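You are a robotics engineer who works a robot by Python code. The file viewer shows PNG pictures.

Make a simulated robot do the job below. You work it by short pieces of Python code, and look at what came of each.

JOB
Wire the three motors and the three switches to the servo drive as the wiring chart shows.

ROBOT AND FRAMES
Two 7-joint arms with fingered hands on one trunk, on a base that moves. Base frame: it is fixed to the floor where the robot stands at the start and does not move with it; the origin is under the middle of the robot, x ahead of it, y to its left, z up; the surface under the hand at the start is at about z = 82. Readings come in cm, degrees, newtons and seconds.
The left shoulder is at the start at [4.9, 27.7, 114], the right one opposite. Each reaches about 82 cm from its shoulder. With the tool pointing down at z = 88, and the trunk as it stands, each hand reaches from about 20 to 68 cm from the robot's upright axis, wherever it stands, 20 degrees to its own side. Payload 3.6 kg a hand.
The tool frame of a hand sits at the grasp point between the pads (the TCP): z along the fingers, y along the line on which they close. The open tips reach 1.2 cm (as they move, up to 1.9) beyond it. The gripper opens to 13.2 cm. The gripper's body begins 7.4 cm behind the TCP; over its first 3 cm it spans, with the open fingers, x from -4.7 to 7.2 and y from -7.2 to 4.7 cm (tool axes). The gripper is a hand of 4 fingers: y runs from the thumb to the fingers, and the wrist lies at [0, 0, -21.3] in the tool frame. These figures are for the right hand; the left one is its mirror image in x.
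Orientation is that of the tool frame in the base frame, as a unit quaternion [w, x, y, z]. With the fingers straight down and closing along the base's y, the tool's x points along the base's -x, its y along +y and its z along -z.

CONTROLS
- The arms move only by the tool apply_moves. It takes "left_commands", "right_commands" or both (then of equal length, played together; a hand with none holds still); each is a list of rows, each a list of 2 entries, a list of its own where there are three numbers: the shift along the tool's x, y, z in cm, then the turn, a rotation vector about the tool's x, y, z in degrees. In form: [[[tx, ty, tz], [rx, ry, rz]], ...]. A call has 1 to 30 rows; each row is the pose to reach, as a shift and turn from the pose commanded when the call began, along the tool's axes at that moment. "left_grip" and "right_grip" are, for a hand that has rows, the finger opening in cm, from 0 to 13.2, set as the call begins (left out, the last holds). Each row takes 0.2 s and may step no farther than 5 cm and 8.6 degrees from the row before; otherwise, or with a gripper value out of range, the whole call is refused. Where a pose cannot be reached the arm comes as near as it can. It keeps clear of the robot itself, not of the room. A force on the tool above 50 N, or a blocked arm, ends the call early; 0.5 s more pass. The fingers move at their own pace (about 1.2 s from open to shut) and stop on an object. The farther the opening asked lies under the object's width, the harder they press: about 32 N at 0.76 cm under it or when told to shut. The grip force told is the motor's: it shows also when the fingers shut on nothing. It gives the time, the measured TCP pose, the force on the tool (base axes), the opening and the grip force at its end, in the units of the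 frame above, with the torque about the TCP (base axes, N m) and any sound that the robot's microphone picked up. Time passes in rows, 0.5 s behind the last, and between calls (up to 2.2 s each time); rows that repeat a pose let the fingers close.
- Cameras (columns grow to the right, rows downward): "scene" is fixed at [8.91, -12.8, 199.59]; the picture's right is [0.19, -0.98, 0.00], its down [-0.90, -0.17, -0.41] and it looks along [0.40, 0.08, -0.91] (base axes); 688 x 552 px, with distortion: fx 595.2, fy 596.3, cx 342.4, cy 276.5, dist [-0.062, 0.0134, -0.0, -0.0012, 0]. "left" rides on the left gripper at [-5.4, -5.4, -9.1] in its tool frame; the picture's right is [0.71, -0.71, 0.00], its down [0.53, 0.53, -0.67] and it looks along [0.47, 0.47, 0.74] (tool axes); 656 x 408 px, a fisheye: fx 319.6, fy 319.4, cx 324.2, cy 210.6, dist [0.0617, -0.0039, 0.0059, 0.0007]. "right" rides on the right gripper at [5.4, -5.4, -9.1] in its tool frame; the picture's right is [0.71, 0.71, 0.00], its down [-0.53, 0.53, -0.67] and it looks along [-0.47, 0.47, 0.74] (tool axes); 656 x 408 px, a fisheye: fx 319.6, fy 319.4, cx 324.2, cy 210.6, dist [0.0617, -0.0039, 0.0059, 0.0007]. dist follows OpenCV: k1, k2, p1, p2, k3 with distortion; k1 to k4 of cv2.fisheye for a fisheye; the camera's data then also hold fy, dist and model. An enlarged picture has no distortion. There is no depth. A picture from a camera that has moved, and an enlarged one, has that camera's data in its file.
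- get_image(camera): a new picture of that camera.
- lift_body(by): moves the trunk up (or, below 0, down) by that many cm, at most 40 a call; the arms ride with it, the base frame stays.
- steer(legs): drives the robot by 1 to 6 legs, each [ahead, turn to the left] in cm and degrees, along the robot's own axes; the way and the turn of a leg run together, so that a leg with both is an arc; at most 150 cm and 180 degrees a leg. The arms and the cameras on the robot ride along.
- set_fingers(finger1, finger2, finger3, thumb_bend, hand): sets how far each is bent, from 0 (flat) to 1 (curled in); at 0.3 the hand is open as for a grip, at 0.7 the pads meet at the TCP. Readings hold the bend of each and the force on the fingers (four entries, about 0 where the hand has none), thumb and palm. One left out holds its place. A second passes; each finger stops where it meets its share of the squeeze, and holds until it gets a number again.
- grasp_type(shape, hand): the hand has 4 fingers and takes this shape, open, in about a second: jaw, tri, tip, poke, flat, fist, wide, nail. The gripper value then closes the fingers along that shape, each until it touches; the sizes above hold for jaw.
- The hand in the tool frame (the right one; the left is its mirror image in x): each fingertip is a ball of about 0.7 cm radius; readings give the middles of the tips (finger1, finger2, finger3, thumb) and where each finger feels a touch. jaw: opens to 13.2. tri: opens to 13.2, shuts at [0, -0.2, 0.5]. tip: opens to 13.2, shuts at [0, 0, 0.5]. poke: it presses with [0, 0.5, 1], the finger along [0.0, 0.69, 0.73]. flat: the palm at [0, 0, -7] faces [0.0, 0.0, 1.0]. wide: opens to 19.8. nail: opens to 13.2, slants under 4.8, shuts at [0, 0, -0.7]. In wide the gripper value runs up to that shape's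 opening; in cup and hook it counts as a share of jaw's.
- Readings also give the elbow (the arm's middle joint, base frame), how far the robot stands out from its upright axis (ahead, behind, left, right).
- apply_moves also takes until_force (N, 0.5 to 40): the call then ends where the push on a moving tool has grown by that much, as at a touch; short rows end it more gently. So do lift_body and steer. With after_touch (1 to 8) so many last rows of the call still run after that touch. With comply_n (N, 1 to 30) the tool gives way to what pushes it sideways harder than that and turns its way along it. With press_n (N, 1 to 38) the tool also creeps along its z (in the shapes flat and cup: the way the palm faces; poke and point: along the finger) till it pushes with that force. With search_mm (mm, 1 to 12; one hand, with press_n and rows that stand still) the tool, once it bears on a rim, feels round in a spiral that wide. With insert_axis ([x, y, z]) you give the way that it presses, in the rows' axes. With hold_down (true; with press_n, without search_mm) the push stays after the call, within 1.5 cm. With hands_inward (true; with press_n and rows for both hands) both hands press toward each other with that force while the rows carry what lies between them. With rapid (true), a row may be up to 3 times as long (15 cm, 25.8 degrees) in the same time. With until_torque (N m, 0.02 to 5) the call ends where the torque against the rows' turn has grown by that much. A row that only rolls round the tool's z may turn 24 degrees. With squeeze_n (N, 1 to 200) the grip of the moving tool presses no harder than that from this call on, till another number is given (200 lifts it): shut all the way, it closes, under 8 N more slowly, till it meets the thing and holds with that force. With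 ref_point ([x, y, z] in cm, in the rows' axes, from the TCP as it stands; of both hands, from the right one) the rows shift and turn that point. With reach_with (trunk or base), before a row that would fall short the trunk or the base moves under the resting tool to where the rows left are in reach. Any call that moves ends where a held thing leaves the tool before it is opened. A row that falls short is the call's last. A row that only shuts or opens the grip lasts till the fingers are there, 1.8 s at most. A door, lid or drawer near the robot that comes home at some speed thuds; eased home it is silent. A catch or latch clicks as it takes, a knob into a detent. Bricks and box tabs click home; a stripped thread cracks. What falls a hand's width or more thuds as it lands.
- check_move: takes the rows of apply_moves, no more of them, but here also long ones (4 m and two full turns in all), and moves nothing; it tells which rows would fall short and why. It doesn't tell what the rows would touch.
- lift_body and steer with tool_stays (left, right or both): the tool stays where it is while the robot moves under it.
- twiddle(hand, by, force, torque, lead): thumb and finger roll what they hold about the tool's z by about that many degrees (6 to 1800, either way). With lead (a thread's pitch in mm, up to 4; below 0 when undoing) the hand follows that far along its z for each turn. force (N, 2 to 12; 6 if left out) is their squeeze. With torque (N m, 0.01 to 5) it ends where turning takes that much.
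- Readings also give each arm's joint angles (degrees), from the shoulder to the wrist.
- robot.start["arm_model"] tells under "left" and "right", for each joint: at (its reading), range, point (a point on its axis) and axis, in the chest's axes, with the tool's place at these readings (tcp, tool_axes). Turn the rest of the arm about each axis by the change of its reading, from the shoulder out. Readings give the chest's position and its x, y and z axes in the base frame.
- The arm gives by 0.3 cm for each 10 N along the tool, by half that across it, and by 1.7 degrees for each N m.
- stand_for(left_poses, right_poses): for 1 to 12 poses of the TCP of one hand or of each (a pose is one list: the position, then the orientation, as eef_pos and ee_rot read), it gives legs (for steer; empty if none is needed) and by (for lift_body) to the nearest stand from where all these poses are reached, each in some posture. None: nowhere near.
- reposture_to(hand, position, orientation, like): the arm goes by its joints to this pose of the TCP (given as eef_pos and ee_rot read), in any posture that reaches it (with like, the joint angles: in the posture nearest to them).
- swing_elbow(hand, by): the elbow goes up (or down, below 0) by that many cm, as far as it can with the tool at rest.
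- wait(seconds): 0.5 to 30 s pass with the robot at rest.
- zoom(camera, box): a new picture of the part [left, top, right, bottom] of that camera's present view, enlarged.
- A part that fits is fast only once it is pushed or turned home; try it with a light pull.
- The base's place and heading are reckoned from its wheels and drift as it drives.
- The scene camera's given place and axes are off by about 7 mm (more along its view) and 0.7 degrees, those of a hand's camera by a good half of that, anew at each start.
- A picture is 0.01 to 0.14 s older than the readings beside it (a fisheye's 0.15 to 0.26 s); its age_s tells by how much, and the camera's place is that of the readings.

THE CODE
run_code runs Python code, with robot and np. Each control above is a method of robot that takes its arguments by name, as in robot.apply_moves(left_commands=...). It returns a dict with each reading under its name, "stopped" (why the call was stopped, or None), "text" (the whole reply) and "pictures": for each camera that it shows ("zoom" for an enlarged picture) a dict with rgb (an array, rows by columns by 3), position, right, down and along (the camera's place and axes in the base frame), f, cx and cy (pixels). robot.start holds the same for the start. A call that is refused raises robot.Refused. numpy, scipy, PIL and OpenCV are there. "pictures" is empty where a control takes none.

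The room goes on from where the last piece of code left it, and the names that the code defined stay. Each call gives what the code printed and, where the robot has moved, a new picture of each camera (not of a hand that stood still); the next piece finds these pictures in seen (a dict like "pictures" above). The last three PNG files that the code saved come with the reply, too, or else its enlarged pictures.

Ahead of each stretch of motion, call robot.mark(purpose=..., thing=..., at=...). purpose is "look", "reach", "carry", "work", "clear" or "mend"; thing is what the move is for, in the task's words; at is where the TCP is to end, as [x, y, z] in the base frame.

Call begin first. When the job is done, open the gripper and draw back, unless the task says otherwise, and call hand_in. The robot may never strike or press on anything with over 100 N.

Request:
begin()

```text
The code runs in /workdir/runs/start0.
t: 0.0
left_eef_pos: [47.41, 27.71, 107.65]
left_ee_rot: [0.0, 0.0, 1.0, 0.0]
left_contact_force: [0.5, -0.8, 0.5]
left_torque: [-0.01, 0.0, -0.06]
left_width: 13.18
left_finger_force: 0.1
left_shape: jaw
left_bend: [0.3, 0.3, 0.3, 0.3]
left_finger forces: [0.0, 0.1, 0.0, 0.1, 0.1, 0.1]
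left_fingertips: [[-7.31, -0.02, 0.56], [0.03, 7.36, 0.54], [7.3, -0.01, 0.49], [-0.02, -7.29, 0.45]]
left_joint angles: [84.9, 62.3, -51.7, 94.3, -80.9, 110.2, -37.2]
left_elbow: [28.8, 47.26, 118.92]
right_eef_pos: [44.51, -18.72, 116.02]
right_ee_rot: [-0.001, 0.0, 1.0, 0.0]
right_contact_force: [-0.1, 0.1, 0.2]
right_torque: [0.04, -0.03, -0.03]
right_width: 13.16
right_finger_force: 0.0
right_shape: jaw
right_bend: [0.3, 0.3, 0.3, 0.3]
right_finger forces: [0.1, 0.0, 0.0, 0.1, 0.1, 0.0]
right_fingertips: [[7.14, 0.0, 0.56], [0.02, 7.22, 0.55], [-7.23, 0.06, 0.5], [0.01, -7.26, 0.49]]
right_joint angles: [104.6, 54.7, -61.3, 90.0, -68.6, 110.6, 154.1]
right_elbow: [30.14, -41.29, 126.66]
trunk travel left (down, up): [-40.0, 27.6]
robot x, y, heading: [-0.07, 0.18, -0.0]
stands out: [55.5, 25.7, 54.6, 48.3]
chest position: [1.0, 0.09, 112.25]
chest axes: [[0.9992, -0.0001, -0.039], [0.0001, 1.0, 0.0], [0.039, 0.0, 0.9992]]
at 0 s; pictures: scene, right, left
```

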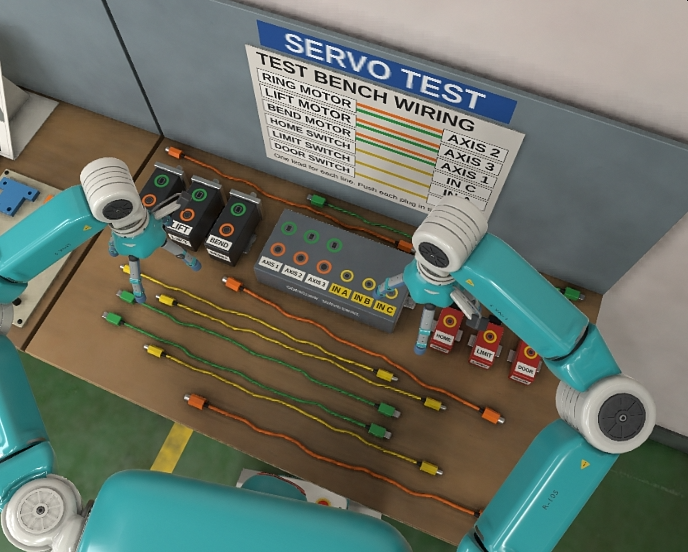

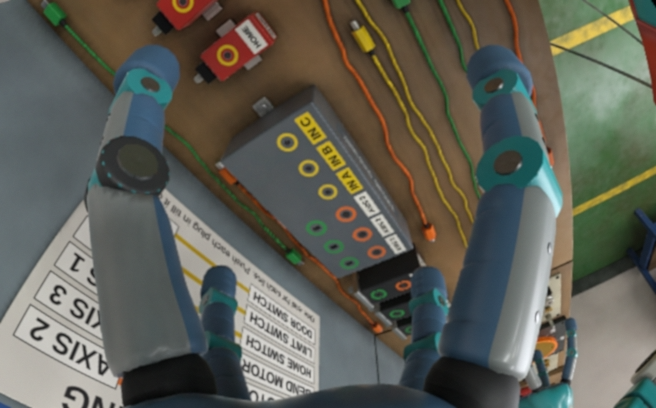

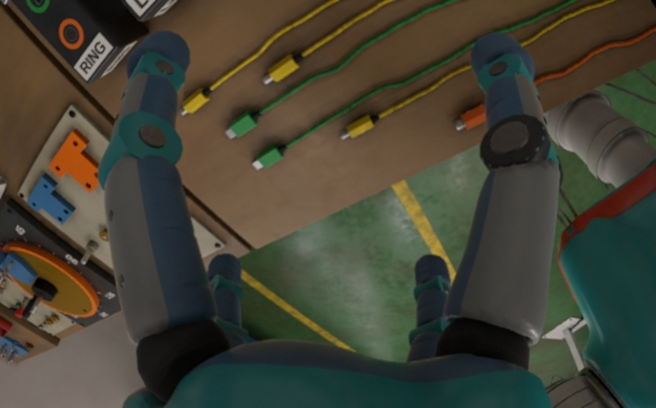

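```python
import cv2
from PIL import Image
print(robot.start.keys())
print({k:v for k,v in robot.start['pictures']['scene'].items() if k!='rgb'})
print({k:v for k,v in robot.start['pictures']['left'].items() if k!='rgb'})
print(robot.start['arm_model'])
r=robot.zoom(camera='scene',box=[235,10,535,250])
print({k:v for k,v in r['pictures']['zoom'].items() if k!='rgb'}, r['pictures']['zoom']['rgb'].shape)
r=robot.zoom(camera='scene',box=[90,130,330,330])
r=robot.zoom(camera='scene',box=[360,220,600,420])
```

```text
dict_keys(['stopped', 'text', 't', 'left_eef_pos', 'left_ee_rot', 'left_contact_force', 'left_torque', 'left_width', 'left_finger_force', 'left_shape', 'left_bend', 'left_finger forces', 'left_fingertips', 'left_joint angles', 'left_elbow', 'right_eef_pos', 'right_ee_rot', 'right_contact_force', 'right_torque', 'right_width', 'right_finger_force', 'right_shape', 'right_bend', 'right_finger forces', 'right_fingertips', 'right_joint angles', 'right_elbow', 'trunk travel left (down, up)', 'robot x, y, heading', 'stands out', 'chest position', 'chest axes', 'pictures', 'arm_model'])
{'position': array([  8.91, -12.8 , 199.59]), 'right': array([ 0.1851, -0.9827,  0.    ]), 'down': array([-0.897 , -0.169 , -0.4084]), 'along': array([ 0.4013,  0.0756, -0.9128]), 'f': 595.2, 'cx': 342.4, 'cy': 276.5, 'fy': 596.3, 'dist': array([-0.062 ,  0.0134, -0.    , -0.0012,  0.    ]), 'model': 'radial', 'age_s': 0.083}
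{'position': array([ 52.84,  22.28, 116.81]), 'right': array([-0.7085, -0.7057,  0.0014]), 'down': array([-0.524 ,  0.5274,  0.6688]), 'along': array([-0.4727,  0.4731, -0.7435]), 'f': 319.6, 'cx': 324.2, 'cy': 210.6, 'fy': 319.4, 'dist': array([ 0.0617, -0.0039,  0.0059,  0.0007]), 'model': 'fisheye', 'age_s': 0.203}
{'left': {'at': [84.92, 62.26, -51.74, 94.32, -80.86, 110.16, -37.17], 'range': [[-66.0, 170.0], [-23.0, 147.0], [-147.0, 147.0], [2.0, 144.0], [-164.0, 164.0], [-115.0, 115.0], [-172.0, 172.0]], 'point': [[1.88, 21.46, 0.15], [3.88, 27.72, 1.9], [10.47, 34.22, 3.31], [27.6, 47.36, 7.69], [34.88, 42.34, 11.59], [45.72, 27.69, 18.77], [45.93, 27.69, 13.27]], 'axis': [[0.0003, -0.9553, -0.2955], [0.0876, -0.2944, 0.9517], [-0.7033, -0.6949, -0.1502], [0.3681, -0.1751, -0.9132], [-0.5535, 0.7478, -0.3665], [0.7961, 0.6044, 0.0309], [-0.0389, 0.0001, 0.9992]], 'slides': [False, False, False, False, False, False, False], 'tcp': [46.55, 27.69, -2.51], 'tool_axes': [[-0.9992, -0.0003, -0.0389], [-0.0003, 1.0, -0.0001], [0.0389, -0.0001, -0.9992]]}, 'right': {'at': [104.56, 54.72, -61.29, 90.03, -68.59, 110.57, 154.07], 'range': [[-66.0, 170.0], [-23.0, 147.0], [-147.0, 147.0], [2.0, 144.0], [-164.0, 164.0], [-115.0, 115.0], [-172.0, 172.0]], 'point': [[1.88, -21.46, 0.15], [3.83, -27.52, 2.55], [11.01, -32.42, 6.03], [28.92, -41.39, 15.21], [34.8, -35.15, 19.67], [42.55, -18.67, 26.86], [42.76, -18.67, 21.37]], 'axis': [[-0.0003, -0.9553, 0.2955], [0.2523, -0.286, -0.9244], [0.7671, -0.5231, 0.3712], [-0.5046, -0.1347, 0.8528], [0.3957, 0.8418, 0.3671], [-0.8986, 0.4374, -0.0345], [0.0386, 0.0004, -0.9993]], 'slides': [False, False, False, False, False, False, False], 'tcp': [43.37, -18.66, 5.59], 'tool_axes': [[-0.9993, 0.0002, -0.0386], [0.0002, 1.0, 0.0004], [0.0386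, 0.0004, -0.9993]]}}
{'position': array([  8.91, -12.8 , 199.59]), 'right': array([ 0.1851, -0.9827,  0.    ]), 'down': array([-0.897 , -0.169 , -0.4084]), 'along': array([ 0.4013,  0.0756, -0.9128]), 'f': 1332.4, 'cx': 245.6, 'cy': 607.0, 'age_s': 0.083} (548, 688, 3)
at 0 s; pictures: 002_zoom.png, 003_zoom.png, 004_zoom.png
```

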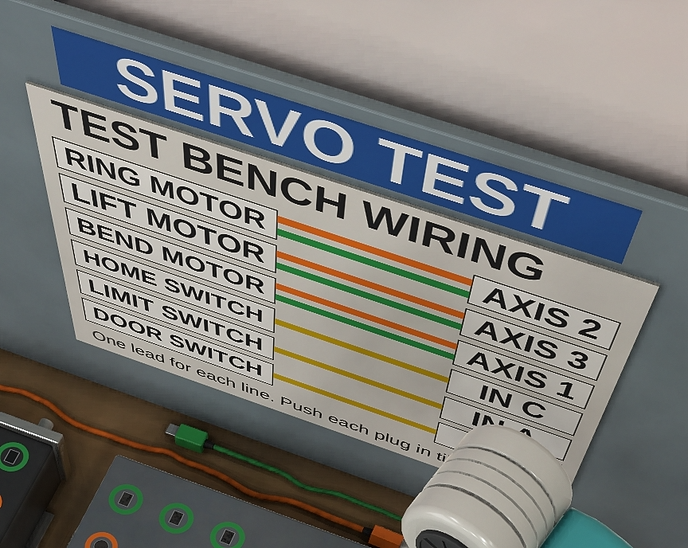

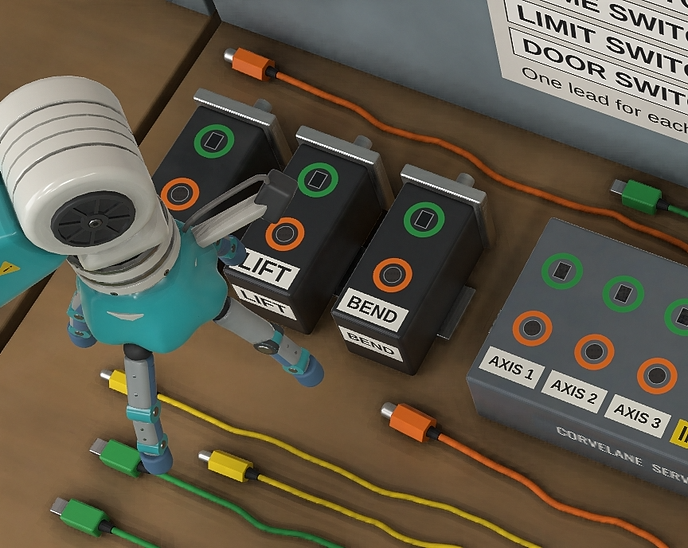

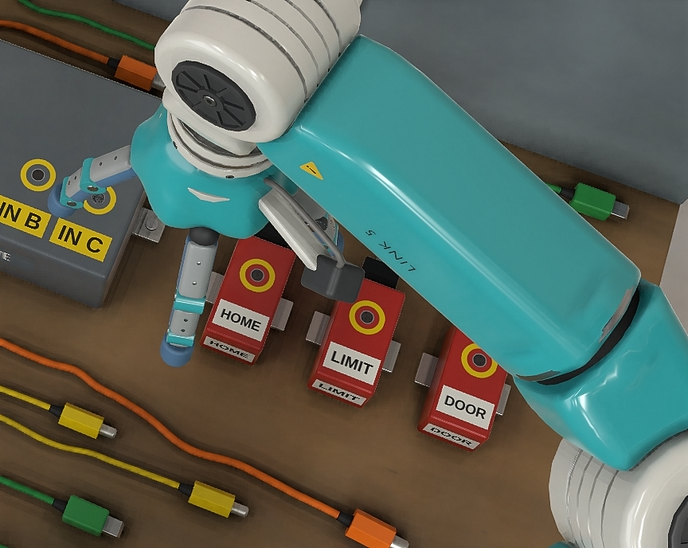

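```python
r=robot.zoom(camera='right',box=[0,170,340,408])
r=robot.zoom(camera='left',box=[160,30,400,190])
r=robot.zoom(camera='right',box=[200,70,440,330])
```

```text
at 0 s; pictures: 005_zoom.png, 006_zoom.png, 007_zoom.png
```

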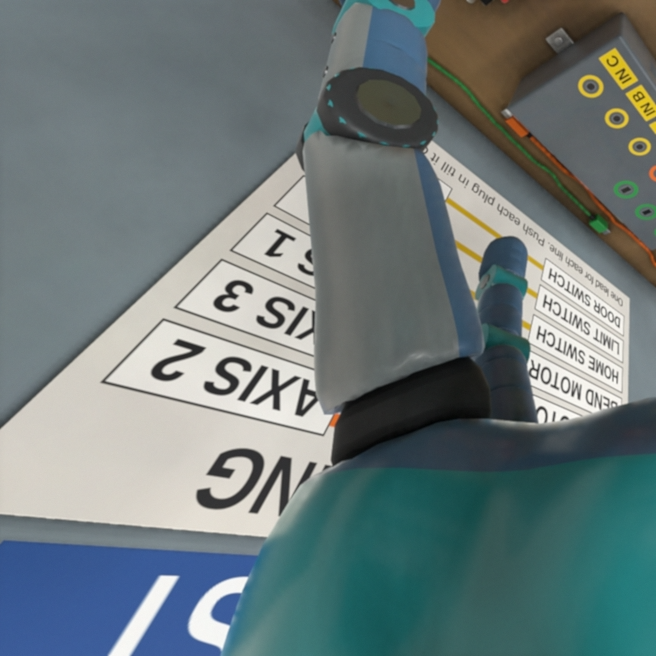

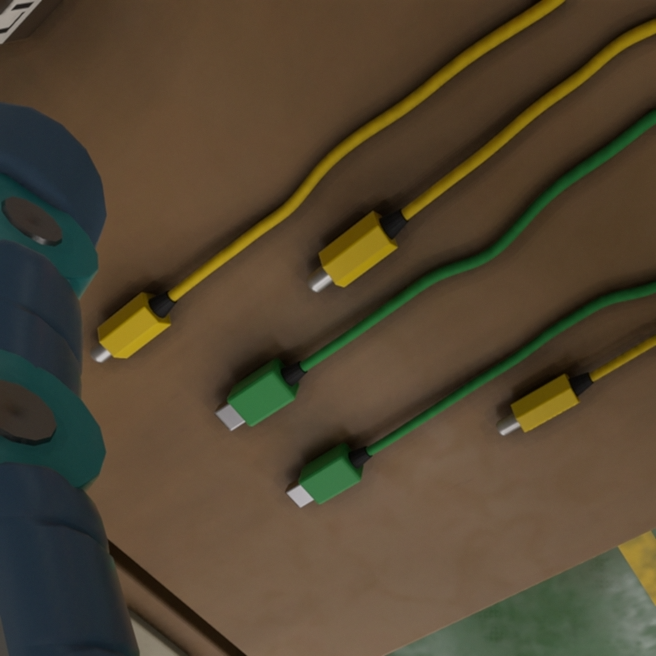

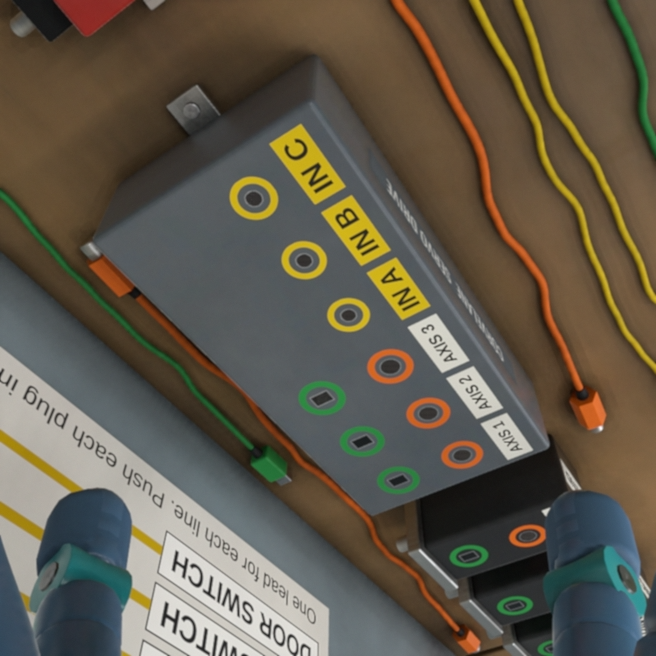

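```python
from scipy.spatial.transform import Rotation as Rot
np.set_printoptions(precision=2,suppress=True,linewidth=160)
def proj(cam,P):
    P=np.atleast_2d(np.asarray(P,float))-cam['position']
    x=P@cam['right'];y=P@cam['down'];z=P@cam['along']
    f=cam['f'];fy=cam.get('fy',f);m=cam.get('model')
    if m=='fisheye':
        r=np.hypot(x,y)+1e-12;th=np.arctan2(r,z);k=cam['dist']
        td=th*(1+k[0]*th**2+k[1]*th**4+k[2]*th**6+k[3]*th**8)
        a=x/r*td;b=y/r*td
    else:
        a=x/z;b=y/z
        if m=='radial':
            k1,k2,p1,p2,k3=cam['dist'];r2=a*a+b*b;s=1+k1*r2+k2*r2**2+k3*r2**3
            a,b=a*s+2*p1*a*b+p2*(r2+2*a*a),b*s+p1*(r2+2*b*b)+2*p2*a*b
    return np.stack([f*a+cam['cx'],fy*b+cam['cy']],-1)
def ray(cam,uv):
    uv=np.atleast_2d(np.asarray(uv,float));f=cam['f'];fy=cam.get('fy',f);m=cam.get('model')
    K=np.array([[f,0,cam['cx']],[0,fy,cam['cy']],[0,0,1.]])
    if m=='fisheye':
        a=(uv[:,0]-cam['cx'])/f;b=(uv[:,1]-cam['cy'])/fy;td=np.hypot(a,b)+1e-12;th=td.copy();k=cam['dist']
        for i in range(30): th=td/(1+k[0]*th**2+k[1]*th**4+k[2]*th**6+k[3]*th**8)
        d=np.stack([a/td*np.sin(th),b/td*np.sin(th),np.cos(th)],-1)
    elif m=='radial':
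        n=cv2.undistortPoints(uv.reshape(-1,1,2),K,np.array(cam['dist'])).reshape(-1,2);d=np.c_[n,np.ones(len(n))]
    else:
        d=np.c_[(uv[:,0]-cam['cx'])/f,(uv[:,1]-cam['cy'])/fy,np.ones(len(uv))]
    D=d@np.array([cam['right'],cam['down'],cam['along']])
    return D/np.linalg.norm(D,axis=1,keepdims=True)
def onz(cam,uv,z):
    D=ray(cam,uv);t=(z-cam['position'][2])/D[:,2]
    return np.squeeze(cam['position']+D*t[:,None])
def tri(*obs):
    A=np.zeros((3,3));b=np.zeros(3);rs=[]
    for cam,uv in obs:
        d=ray(cam,uv)[0];M=np.eye(3)-np.outer(d,d);A+=M;b+=M@cam['position'];rs.append((M,cam['position']))
    P=np.linalg.solve(A,b)
    return P,[round(float(np.linalg.norm(M@(P-c))),2) for M,c in rs]
def topview(cam,z,x0,x1,y0,y1,s=10,grid=5):
    # x up, y left
    xs=np.arange(x1,x0,-1/s);ys=np.arange(y1,y0,-1/s)
    X,Y=np.meshgrid(xs,ys,indexing='ij')
    uv=proj(cam,np.stack([X.ravel(),Y.ravel(),np.full(X.size,z)],-1)).reshape(X.shape+(2,)).astype(np.float32)
    im=cv2.remap(np.ascontiguousarray(cam['rgb']),uv[...,0],uv[...,1],cv2.INTER_CUBIC)
    if grid:
        ov=im.copy()
        for x in np.arange(np.ceil(x0/grid)*grid,x1,grid):
            r=int(round((x1-x)*s));cv2.line(ov,(0,r),(im.shape[1],r),(255,255,255),1)
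        for y in np.arange(np.ceil(y0/grid)*grid,y1,grid):
            c=int(round((y1-y)*s));cv2.line(ov,(c,0),(c,im.shape[0]),(255,255,255),1)
        im=cv2.addWeighted(im,.8,ov,.2,0)
        for x in np.arange(np.ceil(x0/grid)*grid,x1,grid):
            cv2.putText(im,'%g'%x,(2,int((x1-x)*s)),0,.4,(255,255,255),1)
        for y in np.arange(np.ceil(y0/grid)*grid,y1,grid):
            cv2.putText(im,'%g'%y,(int((y1-y)*s),12),0,.4,(255,255,255),1)
    return im
def save(im,n): Image.fromarray(im).save(n)
S0=robot.start['pictures']['scene'];L0=robot.start['pictures']['left'];R0=robot.start['pictures']['right']
save(topview(S0,82.5,10,90,-65,60,s=10),'top.png')
```

```text
at 0 s; pictures: top.png
```

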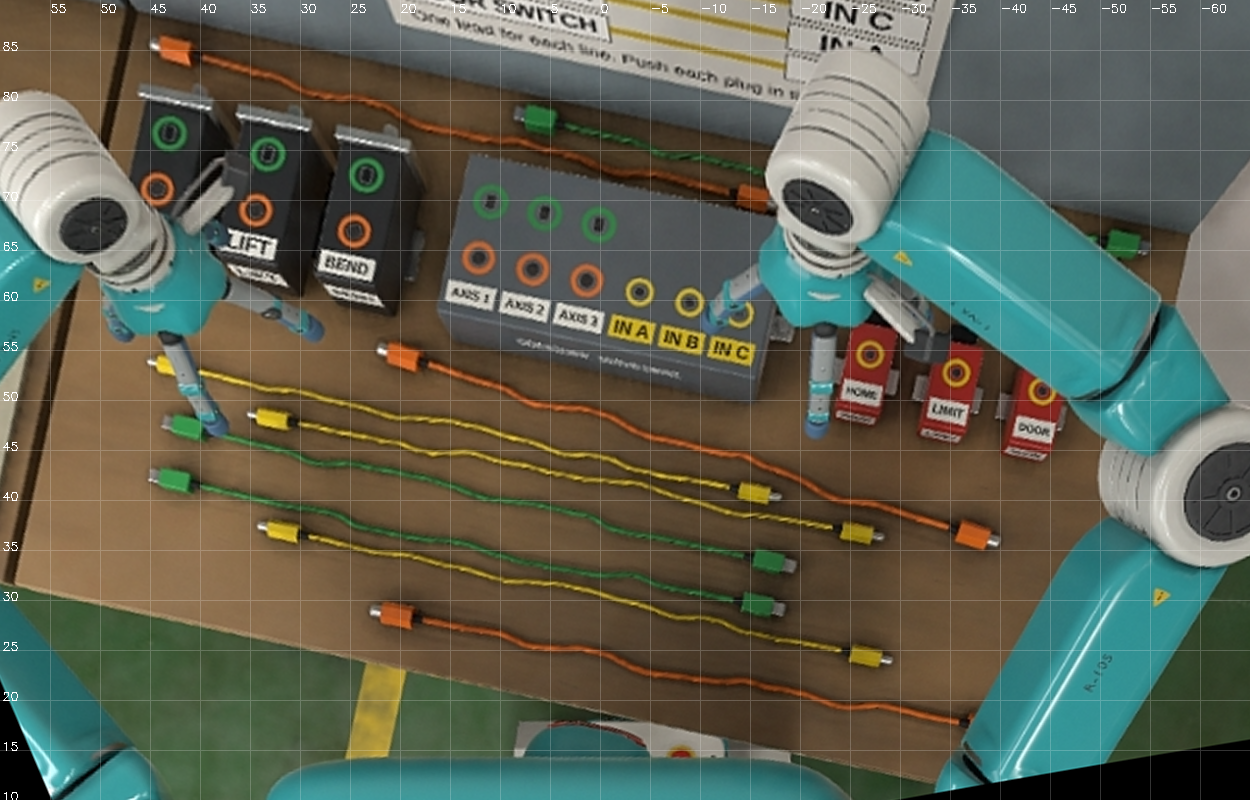

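```python
Z={}
def zm(cam,box,name=None):
    p=robot.zoom(camera=cam,box=[int(b) for b in box])['pictures']['zoom']
    if name: Z[name]=p
    return p
zm('scene',[250,205,365,300],'drvL');zm('scene',[360,360,510,480],'plR');zm('scene',[100,260,215,365],'plL')
```

```text
at 0 s; pictures: 008_zoom.png, 009_zoom.png, 010_zoom.png
```

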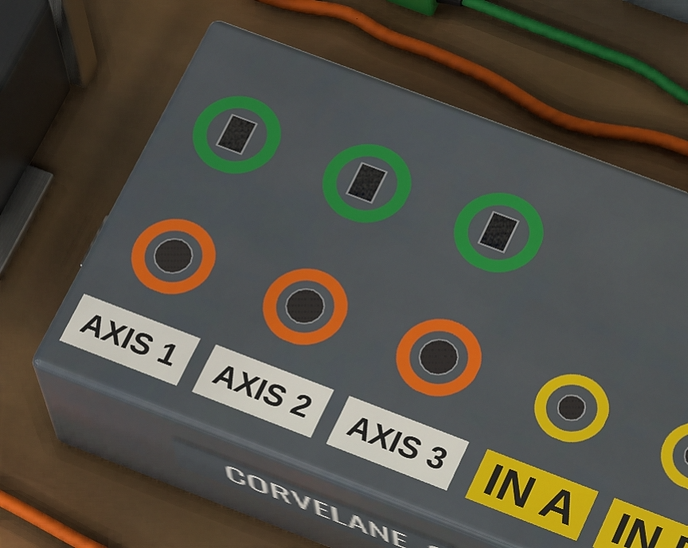

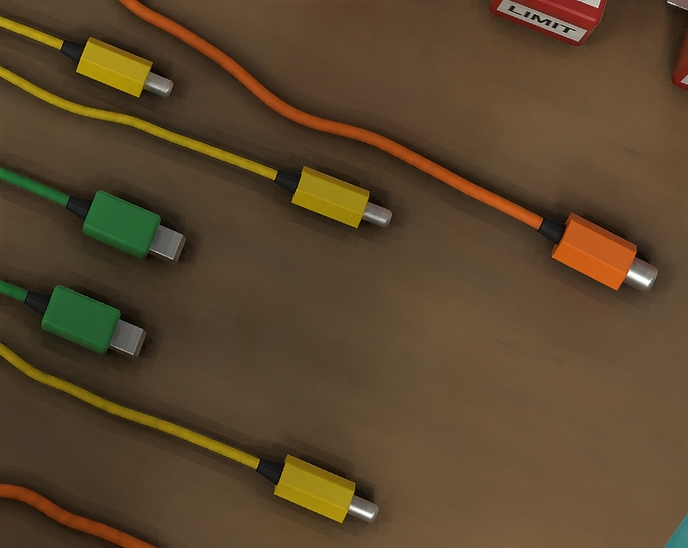

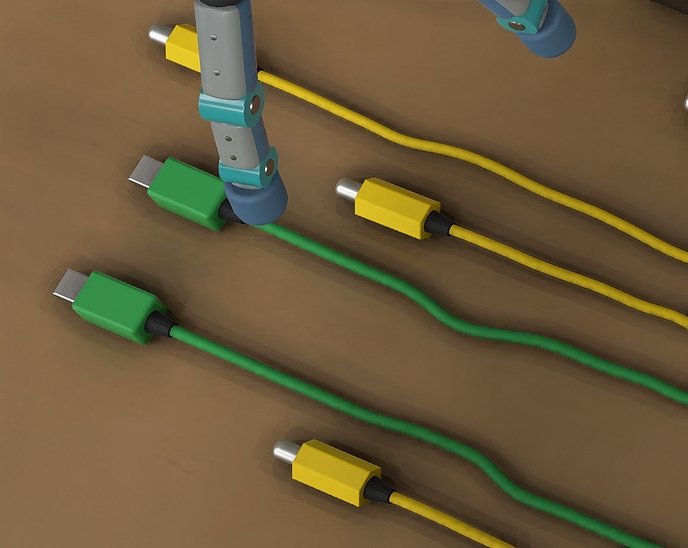

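```python
zm('left',[210,40,320,150],'lp1');zm('right',[335,10,400,75],'rp1');zm('right',[290,190,400,290],'rs1')
```

```text
at 0 s; pictures: 011_zoom.png, 012_zoom.png, 013_zoom.png
```

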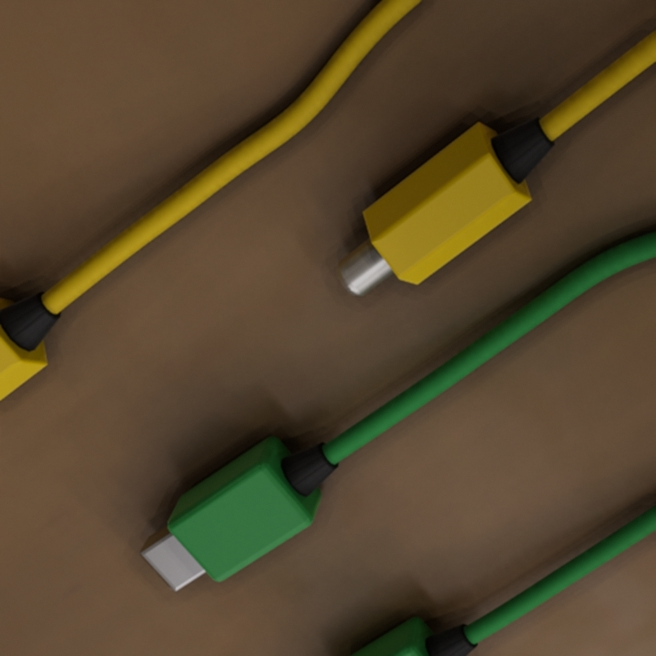

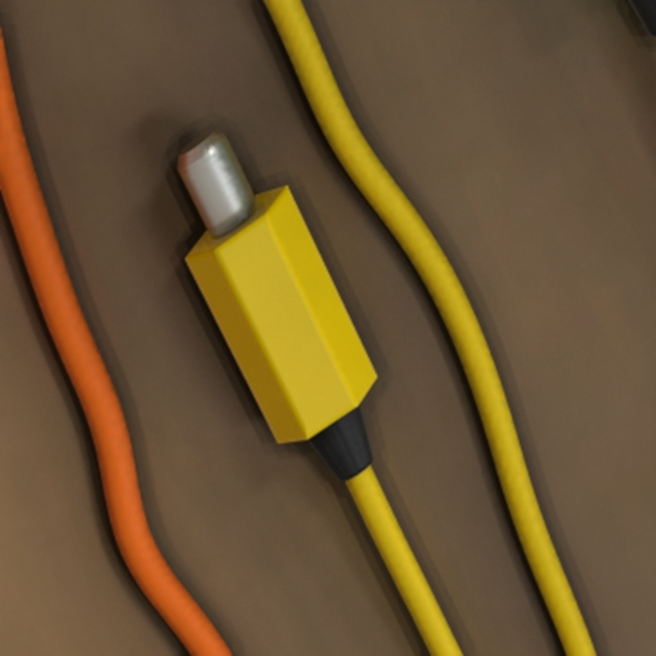

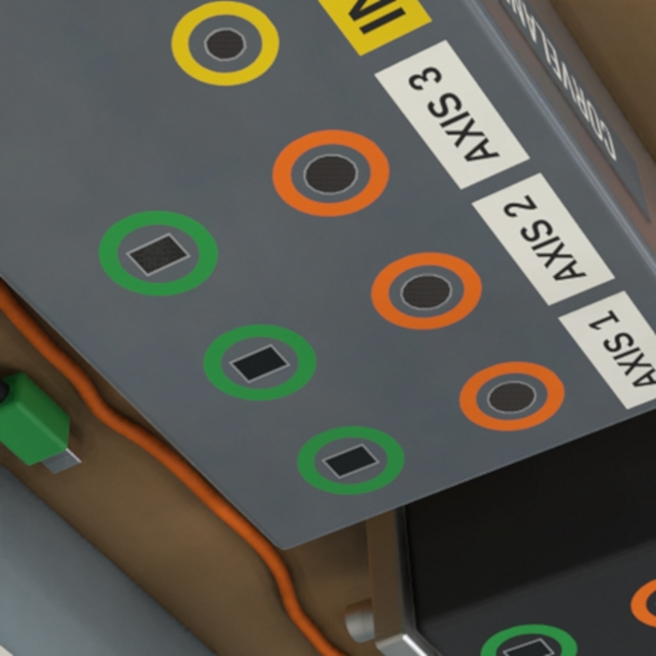

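```python
zm('left',[80,20,260,400],'lf1');zm('left',[410,20,590,400],'lf2');zm('left',[0,0,160,110],'lring')
```

```text
at 0 s; pictures: 014_zoom.png, 015_zoom.png, 016_zoom.png
```

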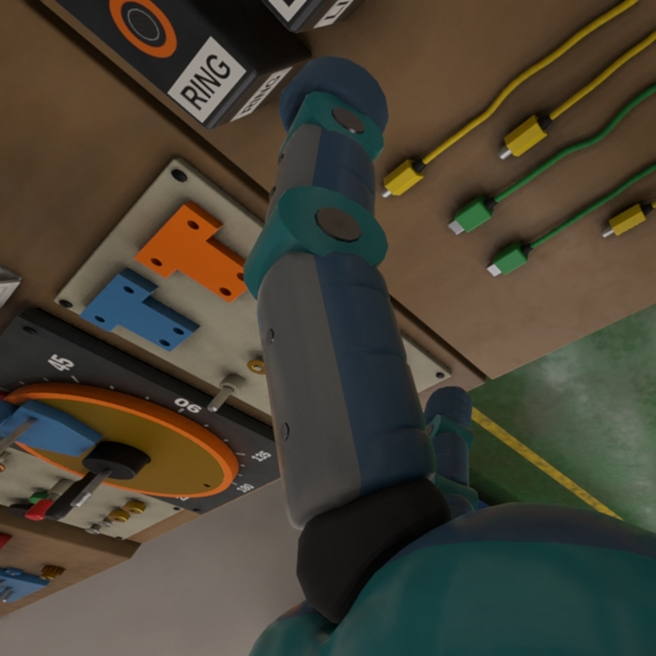

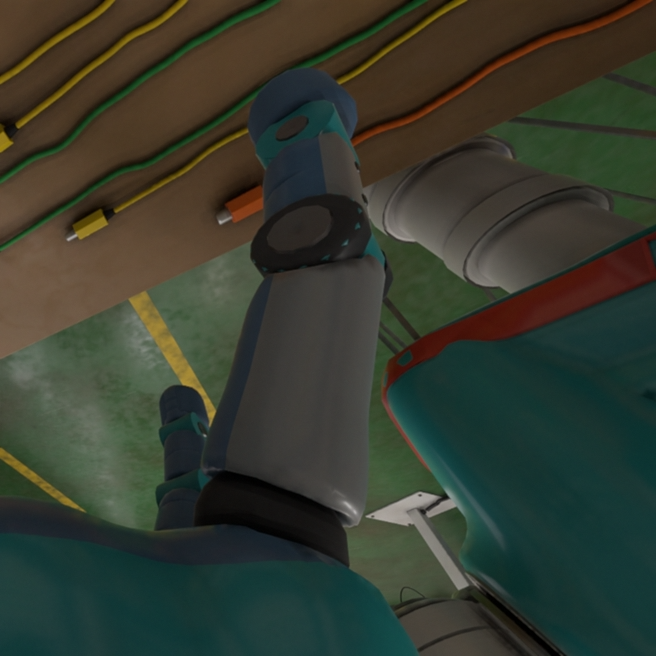

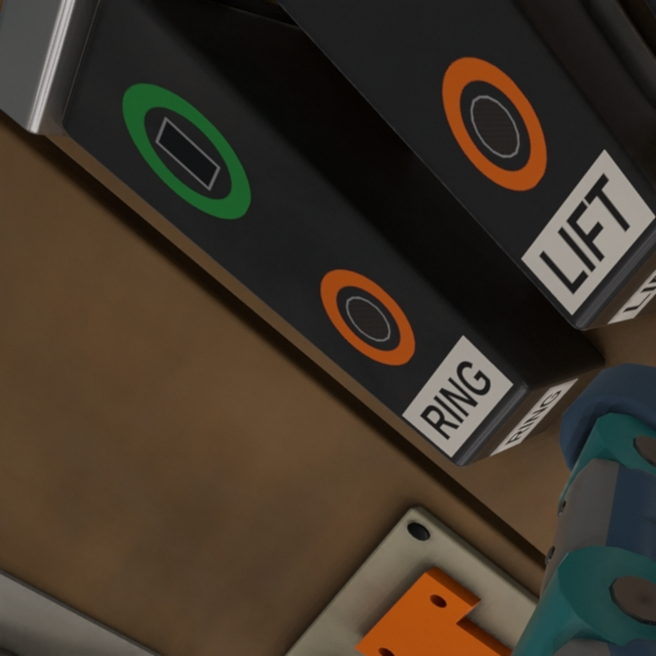

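```python
def Rq(q): return Rot.from_quat([q[1],q[2],q[3],q[0]]).as_matrix()
def qR(R):
    q=Rot.from_matrix(R).as_quat();return [float(q[3]),float(q[0]),float(q[1]),float(q[2])]
st=robot.start
def pose(r,h): return np.array(r[h+'_eef_pos'],float),Rq(r[h+'_ee_rot'])
def cam_in_tool(cam,p,R):
    c=dict(cam);c['position']=R.T@(cam['position']-p)
    for k in('right','down','along'): c[k]=R.T@cam[k]
    return c
def onplane(cam,uv,n,d):
    D=ray(cam,uv);n=np.array(n,float);t=(d-cam['position']@n)/(D@n)
    return np.squeeze(cam['position']+D*t[:,None])
p,R=pose(st,'left')
c=cam_in_tool(Z['lf1'],p,R);print(c['position'],c['f'],c['cx'],c['cy'],c['along'])
for off in(-0.8,-0.9,-1.0):
    print(off,onplane(c,[[338,223],[347,120]],[0,1,0],off))
print(onplane(c,[[335,75],[370,540],[300,528],[262,270],[385,250]],[0,1,0],-0.3))
c2=cam_in_tool(Z['lf2'],p,R)
print(onplane(c2,[[298,228],[291,127]],[1,0,0],-.9))
ct=cam_in_tool(L0,p,R)
print(proj(ct,st['left_fingertips']))
print(tri((Z['lring'],[367,317]),(S0,[149.5,199.5])))
print(tri((Z['lring'],[187,152]),(S0,[162,181])))
for a,b in [([330,174],[438,357]),([427,291],[305,306]),([511,396],[173,256]),([158,254],[498,232]),([260,363],[367,183]),([350,461],[237,134]),([225,44],[571,408])]:
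    print(tri((Z['rs1'],a),(Z['drvL'],b)))
print(tri((Z['lp1'],[352,278]),(Z['plL'],[340,187])))
print(tri((Z['lp1'],[546,130]),(Z['plL'],[450,229])))
print(tri((Z['rp1'],[358,472]),(Z['plR'],[62,46])))
```

```text
[-5.43 -5.43 -9.16] 407.2 580.1 329.1 [0.47 0.47 0.74]
-0.8 [[-5.95 -0.8  -3.53]
 [-6.97 -0.8  -0.85]]
-0.9 [[-5.94 -0.9  -3.65]
 [-6.94 -0.9  -1.03]]
-1.0 [[-5.93 -1.   -3.77]
 [-6.91 -1.   -1.21]]
[[-7.96 -0.3   1.32]
 [-3.68 -0.3  -7.32]
 [-4.41 -0.3  -7.4 ]
 [-6.28 -0.3  -4.6 ]
 [-5.2  -0.3  -2.83]]
[[-0.9  -6.12 -3.95]
 [-0.9  -7.14 -1.55]]
[[162.44  65.56]
 [223.73 271.16]
 [425.39 270.63]
 [486.37  66.18]]
(array([68.27, 41.32, 88.33]), [0.13, 0.13])
(array([72.2 , 39.06, 90.25]), [0.14, 0.14])
(array([58.34,  0.15, 91.41]), [0.45, 0.45])
(array([59.46,  5.16, 91.25]), [0.43, 0.43])
(array([60.63, 10.2 , 91.08]), [0.46, 0.46])
(array([63.26, -1.03, 91.68]), [0.35, 0.35])
(array([64.43,  3.95, 91.5 ]), [0.36, 0.36])
(array([65.63,  8.98, 91.31]), [0.39, 0.39])
(array([57.13, -4.78, 91.74]), [0.44, 0.44])
(array([48.99, 35.57, 81.22]), [0.03, 0.03])
(array([47.99, 30.42, 81.4 ]), [0.07, 0.07])
(array([ 41.51, -12.6 ,  83.84]), [0.78, 0.78])
at 0 s; pictures: none, as the robot has not moved
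```

```python
def cmask(rgb,col):
    h=cv2.cvtColor(np.ascontiguousarray(rgb),cv2.COLOR_RGB2HSV).astype(int);H,S,V=h[...,0],h[...,1],h[...,2]
    if col=='g': return (H>50)&(H<80)&(S>110)&(V>50)
    if col=='o': return (H>6)&(H<16)&(S>185)&(V>95)
    if col=='y': return (H>19)&(H<32)&(S>170)&(V>95)
def rings(cam,col,minr=8):
    m=cmask(cam['rgb'],col).astype(np.uint8)
    m=cv2.morphologyEx(m,cv2.MORPH_CLOSE,np.ones((3,3),np.uint8))
    cs,hi=cv2.findContours(m,cv2.RETR_CCOMP,cv2.CHAIN_APPROX_NONE);out=[]
    if hi is None: return out
    for i,c in enumerate(cs):
        if hi[0][i][3]<0 or len(c)<20: continue
        o=cs[hi[0][i][3]]
        e=cv2.fitEllipse(c);eo=cv2.fitEllipse(o)
        a=cv2.contourArea(c);ao=cv2.contourArea(o)
        if max(e[1])<2*minr or abs(a/(np.pi*e[1][0]*e[1][1]/4)-1)>.06: continue
        if not .2<a/ao<.7 or abs(ao/(np.pi*eo[1][0]*eo[1][1]/4)-1)>.04 or np.hypot(*(np.array(e[0])-eo[0]))>.08*max(e[1]): continue
        out.append(dict(uv=(np.array(e[0])+eo[0])/2,outer=o[:,0,:].astype(float),inner=c[:,0,:].astype(float)))
    return out
def showr(name,z):
    for col in'ogy':
        for g in rings(Z[name],col):
            P=onz(Z[name],g['uv'],z);O=onz(Z[name],g['outer'],z)
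            print(name,col,g['uv'],P,'R',np.linalg.norm(O-P,axis=1).mean().round(3))
zm('scene',[130,160,250,255],'sM');zm('scene',[310,240,425,332],'sD2');zm('scene',[430,300,550,395],'sS')
zm('right',[260,115,360,215],'rs2');zm('right',[150,0,270,90],'rS')
for n,z in[('sM',90),('drvL',90),('sD2',90),('sS',87),('rs1',90),('rs2',90),('rS',87),('lring',90)]: showr(n,z)
save(Z['sM']['rgb'],'a.png');save(Z['sS']['rgb'],'b.png');save(Z['rS']['rgb'],'c.png')
```

```text
sM o [554.29 401.84] [63.12 22.13 90.  ] R 1.453
sM o [330.25 316.59] [65.08 31.32 90.  ] R 1.432
sM o [111.05 232.75] [67.05 40.54 90.  ] R 1.433
sM g [620.24 286.14] [68.36 20.99 90.  ] R 1.598
sM g [398.65 203.41] [70.32 30.2  90.  ] R 1.594
sM g [182.25 122.61] [72.28 39.41 90.  ] R 1.6
drvL o [438.33 357.  ] [58.49  0.38 90.  ] R 1.444
drvL o [304.74 306.17] [59.57  5.43 90.  ] R 1.444
drvL o [173.03 255.94] [60.64 10.48 90.  ] R 1.441
drvL g [498.14 232.03] [63.73 -0.75 90.  ] R 1.574
drvL g [366.35 182.78] [64.81  4.3  90.  ] R 1.574
drvL g [236.39 134.24] [65.88  9.35 90.  ] R 1.573
drvL y [571.17 407.6 ] [57.44 -4.58 90.  ] R 1.254
sD2 o [ 83.62 160.2 ] [58.49  0.37 90.  ] R 1.447
sD2 g [145.37  32.26] [63.69 -0.76 90.  ] R 1.52
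sD2 y [351.61 262.38] [56.44 -9.25 90.  ] R 1.257
sD2 y [220.83 212.49] [57.43 -4.58 90.  ] R 1.256
sS y [340.38 210.03] [ 51.   -34.78  87.  ] R 1.273
sS y [111.54 122.46] [ 52.76 -26.5   87.  ] R 1.27
rs1 o [511.42 395.93] [61.84 11.38 90.  ] R 1.445
rs1 o [425.95 290.74] [60.74  6.27 90.  ] R 1.448
rs1 o [330.36 172.94] [59.63  1.19 90.  ] R 1.45
rs1 g [350.35 460.04] [67.09 10.26 90.  ] R 1.583
rs1 g [259.33 362.23] [65.98  5.16 90.  ] R 1.581
rs1 g [157.81 253.15] [64.87  0.07 90.  ] R 1.581
rs1 y [224.81  43.04] [58.56 -3.79 90.  ] R 1.266
rs2 y [446.25 510.03] [58.56 -3.8  90.  ] R 1.266
rs2 y [324.12 359.64] [57.55 -8.46 90.  ] R 1.266
rs2 y [185.79 189.22] [ 56.54 -13.11  90.  ] R 1.266
rS y [456.1  428.15] [ 53.87 -25.51  87.  ] R 1.268
rS y [192.84  93.32] [ 52.1  -33.68  87.  ] R 1.268
lring o [367.52 317.45] [67.49 40.23 90.  ] R 1.411
lring o [494.37 124.4 ] [65.61 31.41 90.  ] R 1.423
lring g [186.75 151.8 ] [72.5  39.12 90.  ] R 1.528
at 0 s; pictures: a.png, b.png, c.png
```

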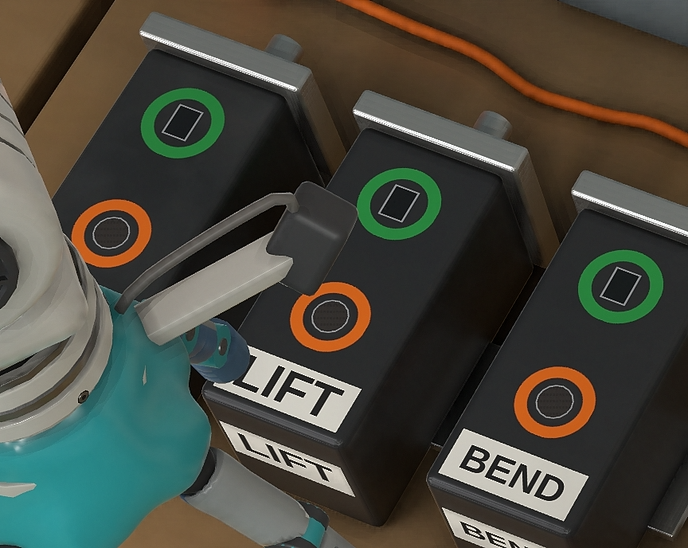

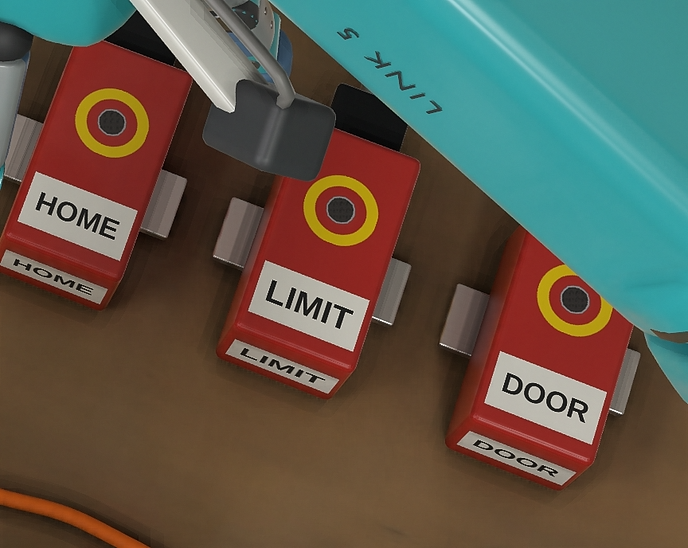

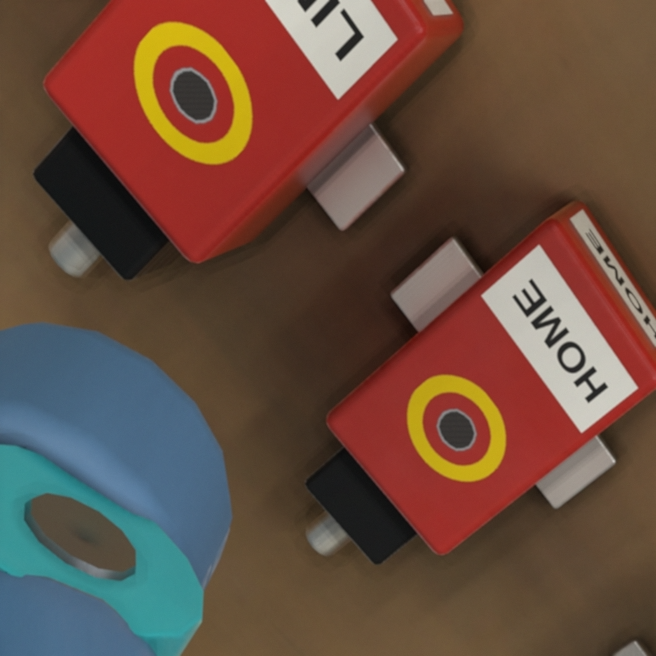

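```python
def grid(ims,n=2,s=None):
    h=max(i.shape[0] for i in ims);w=max(i.shape[1] for i in ims)
    out=np.zeros((h*((len(ims)+n-1)//n),w*n,3),np.uint8)
    for k,i in enumerate(ims): out[(k//n)*h:(k//n)*h+i.shape[0],(k%n)*w:(k%n)*w+i.shape[1]]=i
    return out if s is None else cv2.resize(out,None,fx=s,fy=s,interpolation=cv2.INTER_AREA)
def circ(im,cam,P,r,col=(255,0,0)):
    P=np.array(P,float);d=P-cam['position'];L=np.linalg.norm(d);d/=L
    a=np.cross(d,[0.3,0.5,0.8]);a/=np.linalg.norm(a);b=np.cross(d,a);t=np.linspace(0,2*np.pi,40)[:,None]
    uv=proj(cam,P+r/np.sqrt(1-(r/L)**2)*(a*np.cos(t)+b*np.sin(t)))
    cv2.polylines(im,[np.round(uv*16).astype(np.int32)],True,col,1,cv2.LINE_AA,4)
for h,n in(('left','L'),('right','R')):
    p,R=pose(st,h);ims=[]
    for k,box in enumerate([[90,20,260,200],[410,20,590,200],[170,240,280,360],[375,240,485,360]]):
        c=cam_in_tool(zm(h,box,n+'f%d'%k),p,R);im=c['rgb'].copy()
        for T in st[h+'_fingertips']: circ(im,c,T,.7)
        ims.append(im)
    save(grid(ims),n+'.png')
```

```text
at 0 s; pictures: L.png, R.png
```

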